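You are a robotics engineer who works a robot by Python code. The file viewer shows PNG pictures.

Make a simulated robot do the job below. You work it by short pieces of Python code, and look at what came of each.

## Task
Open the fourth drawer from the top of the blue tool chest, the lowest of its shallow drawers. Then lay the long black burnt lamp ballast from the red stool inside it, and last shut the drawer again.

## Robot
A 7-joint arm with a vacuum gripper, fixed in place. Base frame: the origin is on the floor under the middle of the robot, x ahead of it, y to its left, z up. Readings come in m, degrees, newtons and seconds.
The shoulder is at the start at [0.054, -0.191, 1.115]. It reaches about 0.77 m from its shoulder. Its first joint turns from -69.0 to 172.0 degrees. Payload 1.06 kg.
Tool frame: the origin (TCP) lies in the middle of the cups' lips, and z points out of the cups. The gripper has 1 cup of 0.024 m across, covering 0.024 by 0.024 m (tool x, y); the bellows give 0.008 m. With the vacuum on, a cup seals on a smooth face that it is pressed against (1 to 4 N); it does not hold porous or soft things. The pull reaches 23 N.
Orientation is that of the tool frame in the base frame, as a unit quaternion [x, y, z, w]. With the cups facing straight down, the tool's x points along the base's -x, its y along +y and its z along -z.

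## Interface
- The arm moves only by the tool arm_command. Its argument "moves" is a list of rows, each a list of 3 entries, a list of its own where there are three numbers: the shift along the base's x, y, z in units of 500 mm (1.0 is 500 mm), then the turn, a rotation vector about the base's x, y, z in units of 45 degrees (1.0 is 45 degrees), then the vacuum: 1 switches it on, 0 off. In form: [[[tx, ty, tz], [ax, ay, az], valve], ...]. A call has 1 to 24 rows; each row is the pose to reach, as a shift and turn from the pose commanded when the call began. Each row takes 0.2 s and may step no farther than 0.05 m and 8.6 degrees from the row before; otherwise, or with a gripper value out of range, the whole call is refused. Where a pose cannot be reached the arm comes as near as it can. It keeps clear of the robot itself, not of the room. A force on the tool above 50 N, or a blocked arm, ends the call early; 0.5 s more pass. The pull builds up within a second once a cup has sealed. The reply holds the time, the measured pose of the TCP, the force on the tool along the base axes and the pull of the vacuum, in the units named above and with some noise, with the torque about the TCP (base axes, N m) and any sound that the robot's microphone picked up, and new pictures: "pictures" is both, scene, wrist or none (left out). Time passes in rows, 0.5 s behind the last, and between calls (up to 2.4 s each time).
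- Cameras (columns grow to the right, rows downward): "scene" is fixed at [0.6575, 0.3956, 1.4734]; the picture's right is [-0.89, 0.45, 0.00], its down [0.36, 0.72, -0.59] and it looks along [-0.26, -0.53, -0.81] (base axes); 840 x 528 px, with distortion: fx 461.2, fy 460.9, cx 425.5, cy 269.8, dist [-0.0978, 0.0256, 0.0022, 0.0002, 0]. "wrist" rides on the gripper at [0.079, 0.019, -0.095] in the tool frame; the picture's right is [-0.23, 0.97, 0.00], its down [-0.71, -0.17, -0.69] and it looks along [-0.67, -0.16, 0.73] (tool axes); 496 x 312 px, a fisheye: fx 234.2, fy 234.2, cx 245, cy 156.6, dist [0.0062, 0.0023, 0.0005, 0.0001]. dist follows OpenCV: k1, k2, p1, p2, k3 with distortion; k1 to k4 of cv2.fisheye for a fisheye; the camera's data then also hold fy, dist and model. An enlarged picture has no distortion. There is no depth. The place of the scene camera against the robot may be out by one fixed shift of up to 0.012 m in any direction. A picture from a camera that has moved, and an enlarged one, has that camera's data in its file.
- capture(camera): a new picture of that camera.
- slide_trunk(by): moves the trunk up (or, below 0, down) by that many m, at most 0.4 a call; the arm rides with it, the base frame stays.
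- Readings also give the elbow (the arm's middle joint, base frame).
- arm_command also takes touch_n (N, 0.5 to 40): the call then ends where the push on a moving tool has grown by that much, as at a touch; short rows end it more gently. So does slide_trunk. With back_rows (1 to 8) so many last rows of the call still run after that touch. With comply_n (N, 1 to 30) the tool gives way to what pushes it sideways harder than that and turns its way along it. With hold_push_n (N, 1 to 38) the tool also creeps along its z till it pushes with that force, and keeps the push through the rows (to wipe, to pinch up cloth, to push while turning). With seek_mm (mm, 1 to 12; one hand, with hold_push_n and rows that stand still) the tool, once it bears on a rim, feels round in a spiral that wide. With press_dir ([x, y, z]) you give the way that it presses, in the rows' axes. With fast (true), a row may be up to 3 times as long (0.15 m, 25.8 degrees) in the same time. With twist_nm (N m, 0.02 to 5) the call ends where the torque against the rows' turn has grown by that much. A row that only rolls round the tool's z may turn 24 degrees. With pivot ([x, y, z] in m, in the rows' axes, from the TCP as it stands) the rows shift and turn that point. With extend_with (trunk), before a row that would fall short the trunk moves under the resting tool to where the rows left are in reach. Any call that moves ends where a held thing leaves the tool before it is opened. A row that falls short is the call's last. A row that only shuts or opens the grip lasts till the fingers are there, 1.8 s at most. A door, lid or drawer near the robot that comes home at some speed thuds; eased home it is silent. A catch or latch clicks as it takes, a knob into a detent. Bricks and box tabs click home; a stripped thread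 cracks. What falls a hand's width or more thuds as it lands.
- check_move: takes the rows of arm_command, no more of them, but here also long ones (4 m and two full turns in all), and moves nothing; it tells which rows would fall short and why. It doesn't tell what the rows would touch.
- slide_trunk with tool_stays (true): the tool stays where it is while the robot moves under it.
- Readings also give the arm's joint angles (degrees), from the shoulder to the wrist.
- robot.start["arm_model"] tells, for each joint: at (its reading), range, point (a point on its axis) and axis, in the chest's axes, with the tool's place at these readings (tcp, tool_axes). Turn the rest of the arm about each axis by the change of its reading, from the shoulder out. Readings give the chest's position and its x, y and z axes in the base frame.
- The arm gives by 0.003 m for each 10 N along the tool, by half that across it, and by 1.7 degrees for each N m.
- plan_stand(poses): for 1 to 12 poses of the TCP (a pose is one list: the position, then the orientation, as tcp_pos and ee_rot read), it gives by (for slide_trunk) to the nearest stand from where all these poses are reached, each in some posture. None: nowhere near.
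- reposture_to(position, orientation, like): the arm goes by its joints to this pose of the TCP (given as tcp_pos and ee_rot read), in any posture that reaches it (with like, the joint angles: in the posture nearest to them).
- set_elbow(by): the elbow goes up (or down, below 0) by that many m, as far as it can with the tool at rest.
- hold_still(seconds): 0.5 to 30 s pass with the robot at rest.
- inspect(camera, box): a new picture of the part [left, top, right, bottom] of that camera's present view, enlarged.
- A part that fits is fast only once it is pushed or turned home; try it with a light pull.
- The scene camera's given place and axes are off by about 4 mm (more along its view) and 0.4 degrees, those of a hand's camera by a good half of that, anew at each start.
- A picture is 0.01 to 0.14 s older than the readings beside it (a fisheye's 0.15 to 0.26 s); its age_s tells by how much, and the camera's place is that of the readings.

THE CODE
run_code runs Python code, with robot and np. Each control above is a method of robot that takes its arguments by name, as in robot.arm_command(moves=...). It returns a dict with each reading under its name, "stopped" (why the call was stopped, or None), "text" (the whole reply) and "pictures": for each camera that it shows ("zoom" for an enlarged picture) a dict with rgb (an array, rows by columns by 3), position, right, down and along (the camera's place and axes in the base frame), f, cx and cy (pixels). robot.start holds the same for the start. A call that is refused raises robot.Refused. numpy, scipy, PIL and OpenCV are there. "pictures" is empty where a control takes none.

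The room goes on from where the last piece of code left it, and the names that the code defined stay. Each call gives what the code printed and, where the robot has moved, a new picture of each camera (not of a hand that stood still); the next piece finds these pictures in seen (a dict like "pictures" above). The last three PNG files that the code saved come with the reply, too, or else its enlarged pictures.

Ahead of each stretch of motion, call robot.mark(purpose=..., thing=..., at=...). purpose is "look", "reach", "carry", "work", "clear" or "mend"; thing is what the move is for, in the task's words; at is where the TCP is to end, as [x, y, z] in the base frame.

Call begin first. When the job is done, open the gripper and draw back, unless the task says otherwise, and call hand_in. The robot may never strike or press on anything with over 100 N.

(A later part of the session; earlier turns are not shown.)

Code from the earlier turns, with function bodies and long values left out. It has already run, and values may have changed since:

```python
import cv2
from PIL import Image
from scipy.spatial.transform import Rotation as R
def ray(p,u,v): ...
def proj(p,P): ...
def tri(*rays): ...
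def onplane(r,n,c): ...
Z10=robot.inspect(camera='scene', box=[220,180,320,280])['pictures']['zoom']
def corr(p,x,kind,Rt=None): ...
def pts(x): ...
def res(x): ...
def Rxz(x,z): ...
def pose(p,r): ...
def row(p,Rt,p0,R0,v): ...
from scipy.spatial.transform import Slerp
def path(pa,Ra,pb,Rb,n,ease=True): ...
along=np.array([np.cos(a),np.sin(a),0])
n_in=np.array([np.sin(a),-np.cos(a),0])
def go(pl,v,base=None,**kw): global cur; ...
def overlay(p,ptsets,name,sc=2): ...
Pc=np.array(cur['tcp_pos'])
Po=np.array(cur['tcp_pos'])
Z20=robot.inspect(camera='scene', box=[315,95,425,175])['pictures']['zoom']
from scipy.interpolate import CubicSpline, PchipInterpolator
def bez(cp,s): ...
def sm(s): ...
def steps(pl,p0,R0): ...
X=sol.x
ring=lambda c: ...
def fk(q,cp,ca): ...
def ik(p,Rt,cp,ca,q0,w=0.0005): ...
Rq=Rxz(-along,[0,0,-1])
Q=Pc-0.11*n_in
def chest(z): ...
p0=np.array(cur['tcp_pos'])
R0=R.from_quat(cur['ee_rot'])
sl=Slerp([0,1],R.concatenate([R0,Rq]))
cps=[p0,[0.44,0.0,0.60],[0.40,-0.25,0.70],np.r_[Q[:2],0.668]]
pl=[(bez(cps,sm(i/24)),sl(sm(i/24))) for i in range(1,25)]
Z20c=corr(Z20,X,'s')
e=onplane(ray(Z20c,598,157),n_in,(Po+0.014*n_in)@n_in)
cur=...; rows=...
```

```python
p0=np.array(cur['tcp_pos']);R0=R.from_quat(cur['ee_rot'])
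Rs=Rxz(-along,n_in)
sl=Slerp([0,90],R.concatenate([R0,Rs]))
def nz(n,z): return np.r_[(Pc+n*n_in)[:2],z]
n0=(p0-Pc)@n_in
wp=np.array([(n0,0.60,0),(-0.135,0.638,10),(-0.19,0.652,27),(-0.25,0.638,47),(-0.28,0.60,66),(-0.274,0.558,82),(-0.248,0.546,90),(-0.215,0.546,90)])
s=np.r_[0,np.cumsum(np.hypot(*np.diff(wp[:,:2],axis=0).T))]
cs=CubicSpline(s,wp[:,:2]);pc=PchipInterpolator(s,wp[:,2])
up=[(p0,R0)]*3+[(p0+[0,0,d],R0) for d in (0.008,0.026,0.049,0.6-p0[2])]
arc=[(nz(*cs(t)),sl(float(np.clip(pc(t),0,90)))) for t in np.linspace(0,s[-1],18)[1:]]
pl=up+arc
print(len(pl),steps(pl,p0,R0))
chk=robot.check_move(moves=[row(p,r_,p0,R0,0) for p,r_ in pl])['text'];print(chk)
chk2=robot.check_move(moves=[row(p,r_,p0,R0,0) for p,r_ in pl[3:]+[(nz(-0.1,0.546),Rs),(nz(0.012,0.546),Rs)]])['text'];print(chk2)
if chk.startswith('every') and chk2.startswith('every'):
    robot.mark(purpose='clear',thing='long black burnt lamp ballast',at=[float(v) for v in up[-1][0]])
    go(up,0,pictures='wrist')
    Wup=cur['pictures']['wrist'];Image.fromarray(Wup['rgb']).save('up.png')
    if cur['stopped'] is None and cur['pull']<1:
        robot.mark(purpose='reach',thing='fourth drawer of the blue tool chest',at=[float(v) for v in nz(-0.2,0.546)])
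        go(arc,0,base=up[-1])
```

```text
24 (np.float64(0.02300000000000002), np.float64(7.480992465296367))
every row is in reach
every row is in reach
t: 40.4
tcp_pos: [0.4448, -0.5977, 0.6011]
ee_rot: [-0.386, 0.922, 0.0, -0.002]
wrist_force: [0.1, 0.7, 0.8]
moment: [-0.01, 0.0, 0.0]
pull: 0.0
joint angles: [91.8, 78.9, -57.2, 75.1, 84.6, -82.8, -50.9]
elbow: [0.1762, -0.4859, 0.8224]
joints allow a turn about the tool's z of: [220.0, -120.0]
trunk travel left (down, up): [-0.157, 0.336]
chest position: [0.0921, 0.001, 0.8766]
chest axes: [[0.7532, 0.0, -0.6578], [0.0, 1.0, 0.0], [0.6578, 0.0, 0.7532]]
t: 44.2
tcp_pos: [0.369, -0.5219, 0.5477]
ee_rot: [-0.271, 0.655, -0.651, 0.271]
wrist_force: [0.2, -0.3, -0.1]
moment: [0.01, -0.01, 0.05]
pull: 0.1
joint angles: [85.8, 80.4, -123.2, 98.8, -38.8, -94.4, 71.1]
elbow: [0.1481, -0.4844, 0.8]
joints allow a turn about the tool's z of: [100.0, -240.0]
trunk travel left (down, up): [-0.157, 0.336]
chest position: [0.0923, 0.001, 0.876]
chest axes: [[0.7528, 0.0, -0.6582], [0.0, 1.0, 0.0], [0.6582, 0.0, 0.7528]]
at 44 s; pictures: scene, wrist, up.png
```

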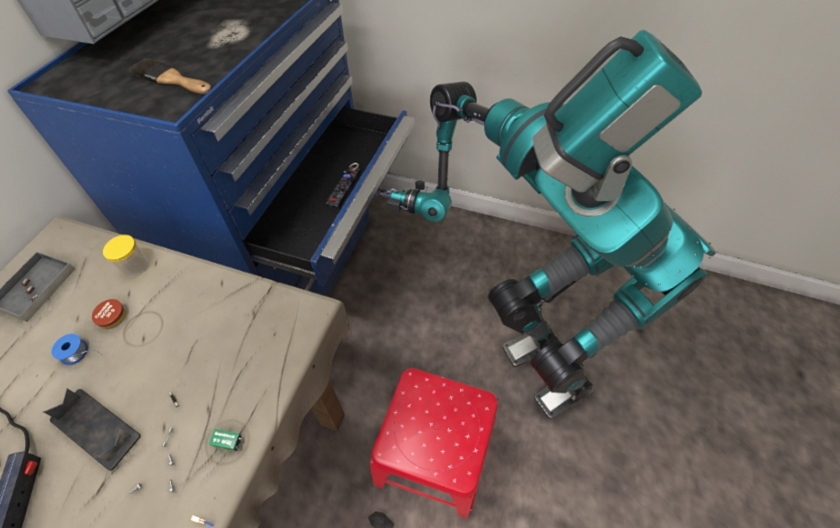

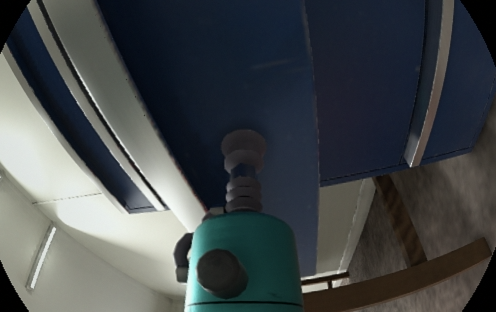

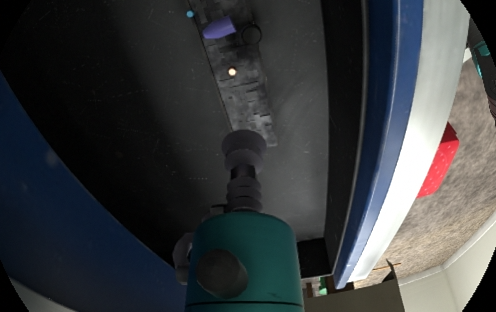

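```python
Z27=robot.inspect(camera='scene', box=[290,130,410,230])['pictures']['zoom']
n0=(np.array(cur['tcp_pos'])-Pc)@n_in;print(n0)
D=-0.015-n0;N=21
ds=[D*(0.25*(i/N)+0.75*(3*(i/N)**2-2*(i/N)**3)) for i in range(1,N+1)]
robot.mark(purpose='work',thing='fourth drawer of the blue tool chest',at=[float(v) for v in Pc])
cur=robot.arm_command(moves=[[[float(v) for v in n_in*d/0.5],[0,0,0],0] for d in ds]);print(cur['text'])
print((np.array(cur['tcp_pos'])-Pc)@n_in)
if cur['stopped'] is None:
    cur=robot.arm_command(moves=[[[float(v) for v in n_in*d/0.5],[0,0,0],0] for d in np.arange(0.003,0.0301,0.003)],touch_n=10);print(cur['text'])
    print((np.array(cur['tcp_pos'])-Pc)@n_in)
Z28=robot.inspect(camera='scene', box=[220,180,320,280])['pictures']['zoom']
Z29=robot.inspect(camera='scene', box=[295,80,385,170])['pictures']['zoom']
```

```text
-0.214254517658054
t: 48.7
tcp_pos: [0.5093, -0.661, 0.5464]
ee_rot: [-0.271, 0.655, -0.651, 0.271]
wrist_force: [-3.6, 0.7, -0.6]
moment: [-0.05, -0.05, 0.04]
pull: 0.0
joint angles: [90.5, 66.3, -115.3, 49.0, -37.6, -55.6, 83.5]
elbow: [0.2101, -0.4563, 0.7566]
joints allow a turn about the tool's z of: [90.0, -260.0]
trunk travel left (down, up): [-0.157, 0.336]
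chest position: [0.0922, 0.001, 0.876]
chest axes: [[0.7529, 0.0, -0.6581], [0.0, 1.0, 0.0], [0.6581, 0.0, 0.7529]]
-0.016687124716044117
t: 51.4
tcp_pos: [0.5269, -0.6784, 0.5453]
ee_rot: [-0.272, 0.656, -0.65, 0.271]
wrist_force: [-3.2, 3.7, 0.9]
moment: [0.02, 0.02, -0.01]
pull: 0.1
joint angles: [90.0, 61.5, -115.6, 37.2, -38.7, -49.3, 88.3]
elbow: [0.2279, -0.4473, 0.7447]
joints allow a turn about the tool's z of: [80.0, -260.0]
trunk travel left (down, up): [-0.156, 0.336]
chest position: [0.092, 0.0012, 0.876]
chest axes: [[0.753, -0.0002, -0.658], [0.0, 1.0, -0.0003], [0.658, 0.0002, 0.753]]
heard: click
stopped in row 10: the force on the tool changed by as much as was asked; the commanded pose now lies on the row's line, as far along as the tool got
0.00806195550036522
at 51 s; pictures: scene, wrist, 078_zoom.png, 081_zoom.png, 082_zoom.png
```

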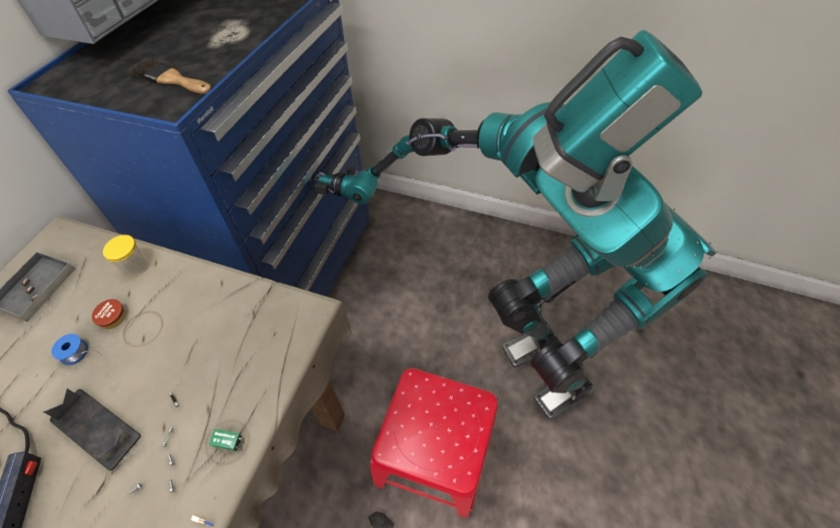

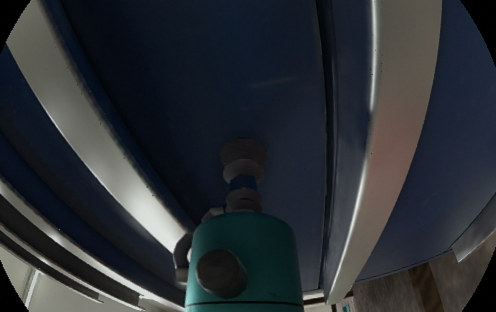

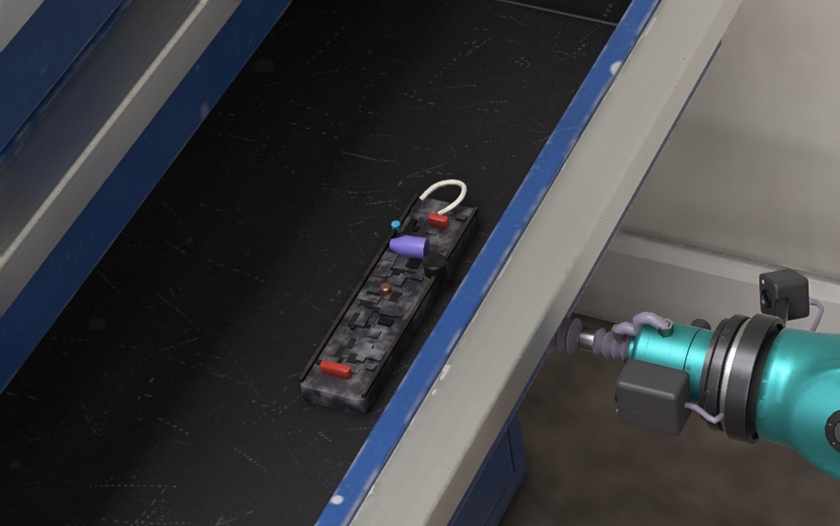

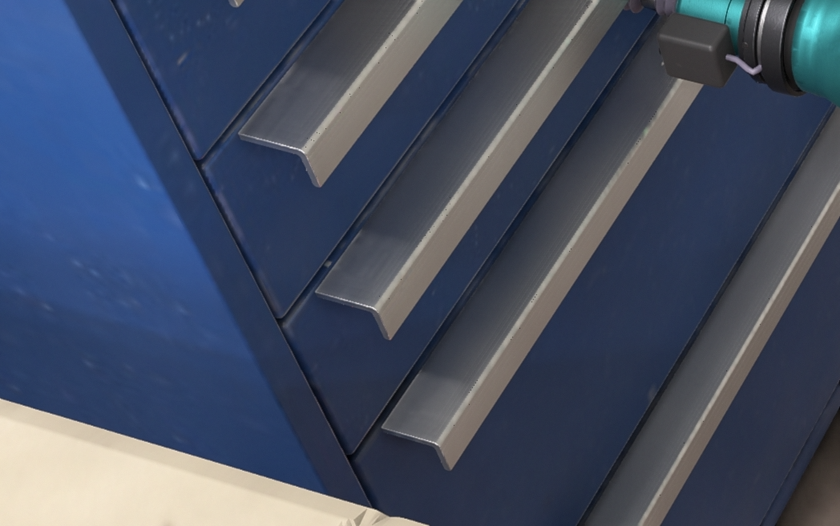

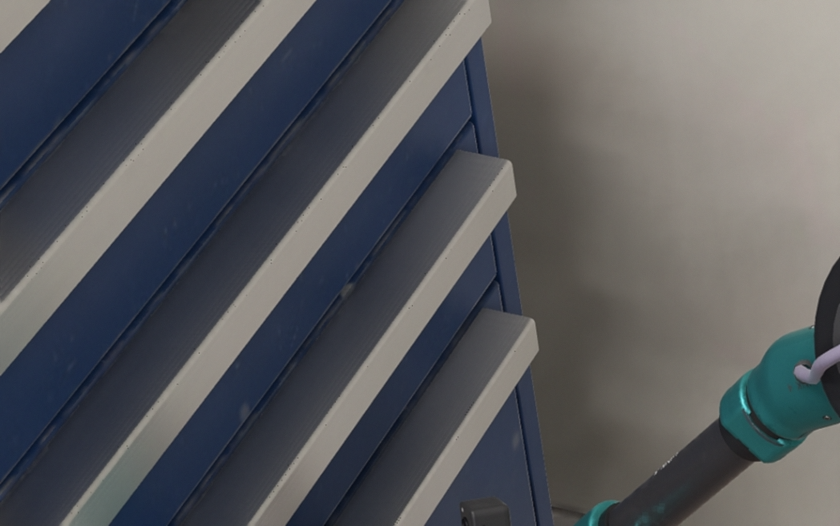

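```python
p0=np.array(cur['tcp_pos'])
robot.mark(purpose='clear',thing='fourth drawer of the blue tool chest',at=[float(v) for v in p0-0.16*n_in])
cur=robot.arm_command(moves=[[[float(v) for v in -n_in*d/0.5],[0,0,0],0] for d in (0.008,0.028,0.06,0.095,0.125,0.148,0.16)]);print(cur['text'])
Z30=robot.inspect(camera='scene', box=[220,180,320,280])['pictures']['zoom']
a=cv2.cvtColor(Z10['rgb'],cv2.COLOR_RGB2GRAY);b=cv2.cvtColor(Z30['rgb'],cv2.COLOR_RGB2GRAY)
m=cv2.matchTemplate(b[240:380,270:440],a[270:350,300:410],cv2.TM_CCOEFF_NORMED);print('shift px',np.array(cv2.minMaxLoc(m)[3])-30,m.max())
```

```text
t: 53.2
tcp_pos: [0.4138, -0.5674, 0.5462]
ee_rot: [-0.272, 0.656, -0.65, 0.271]
wrist_force: [0.6, 0.6, 0.0]
moment: [-0.01, -0.03, -0.02]
pull: 0.1
joint angles: [82.0, 79.3, -112.0, 87.0, -38.5, -81.5, 71.8]
elbow: [0.1505, -0.4844, 0.79]
joints allow a turn about the tool's z of: [100.0, -250.0]
trunk travel left (down, up): [-0.156, 0.336]
chest position: [0.0923, 0.001, 0.8759]
chest axes: [[0.7528, 0.0, -0.6582], [0.0, 1.0, 0.0], [0.6582, 0.0, 0.7528]]
shift px [0 0] 0.9988742
at 53 s; pictures: scene, wrist, 085_zoom.png
```

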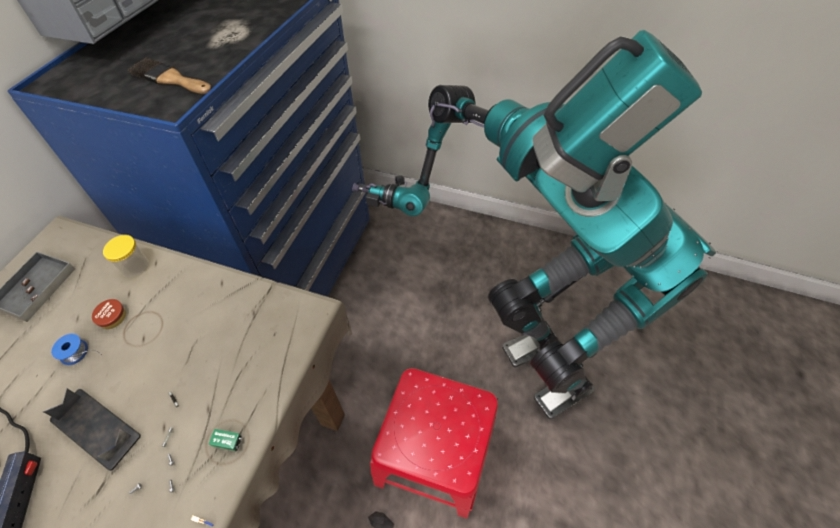

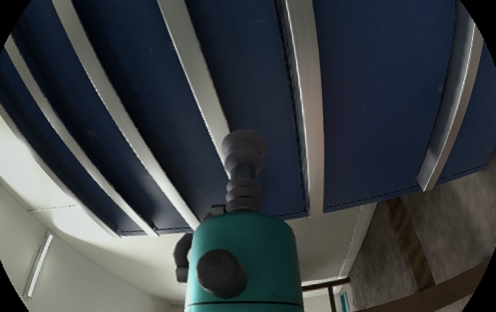

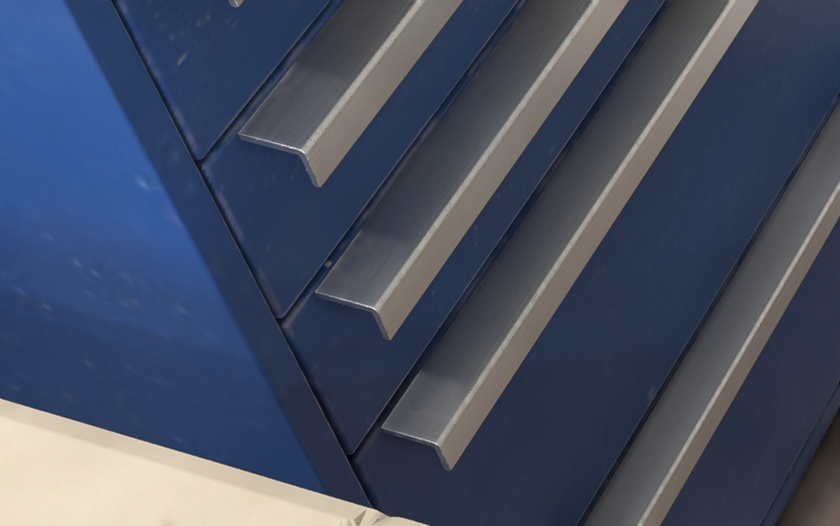

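Request:
hand_in()

```text
Handed in.
```

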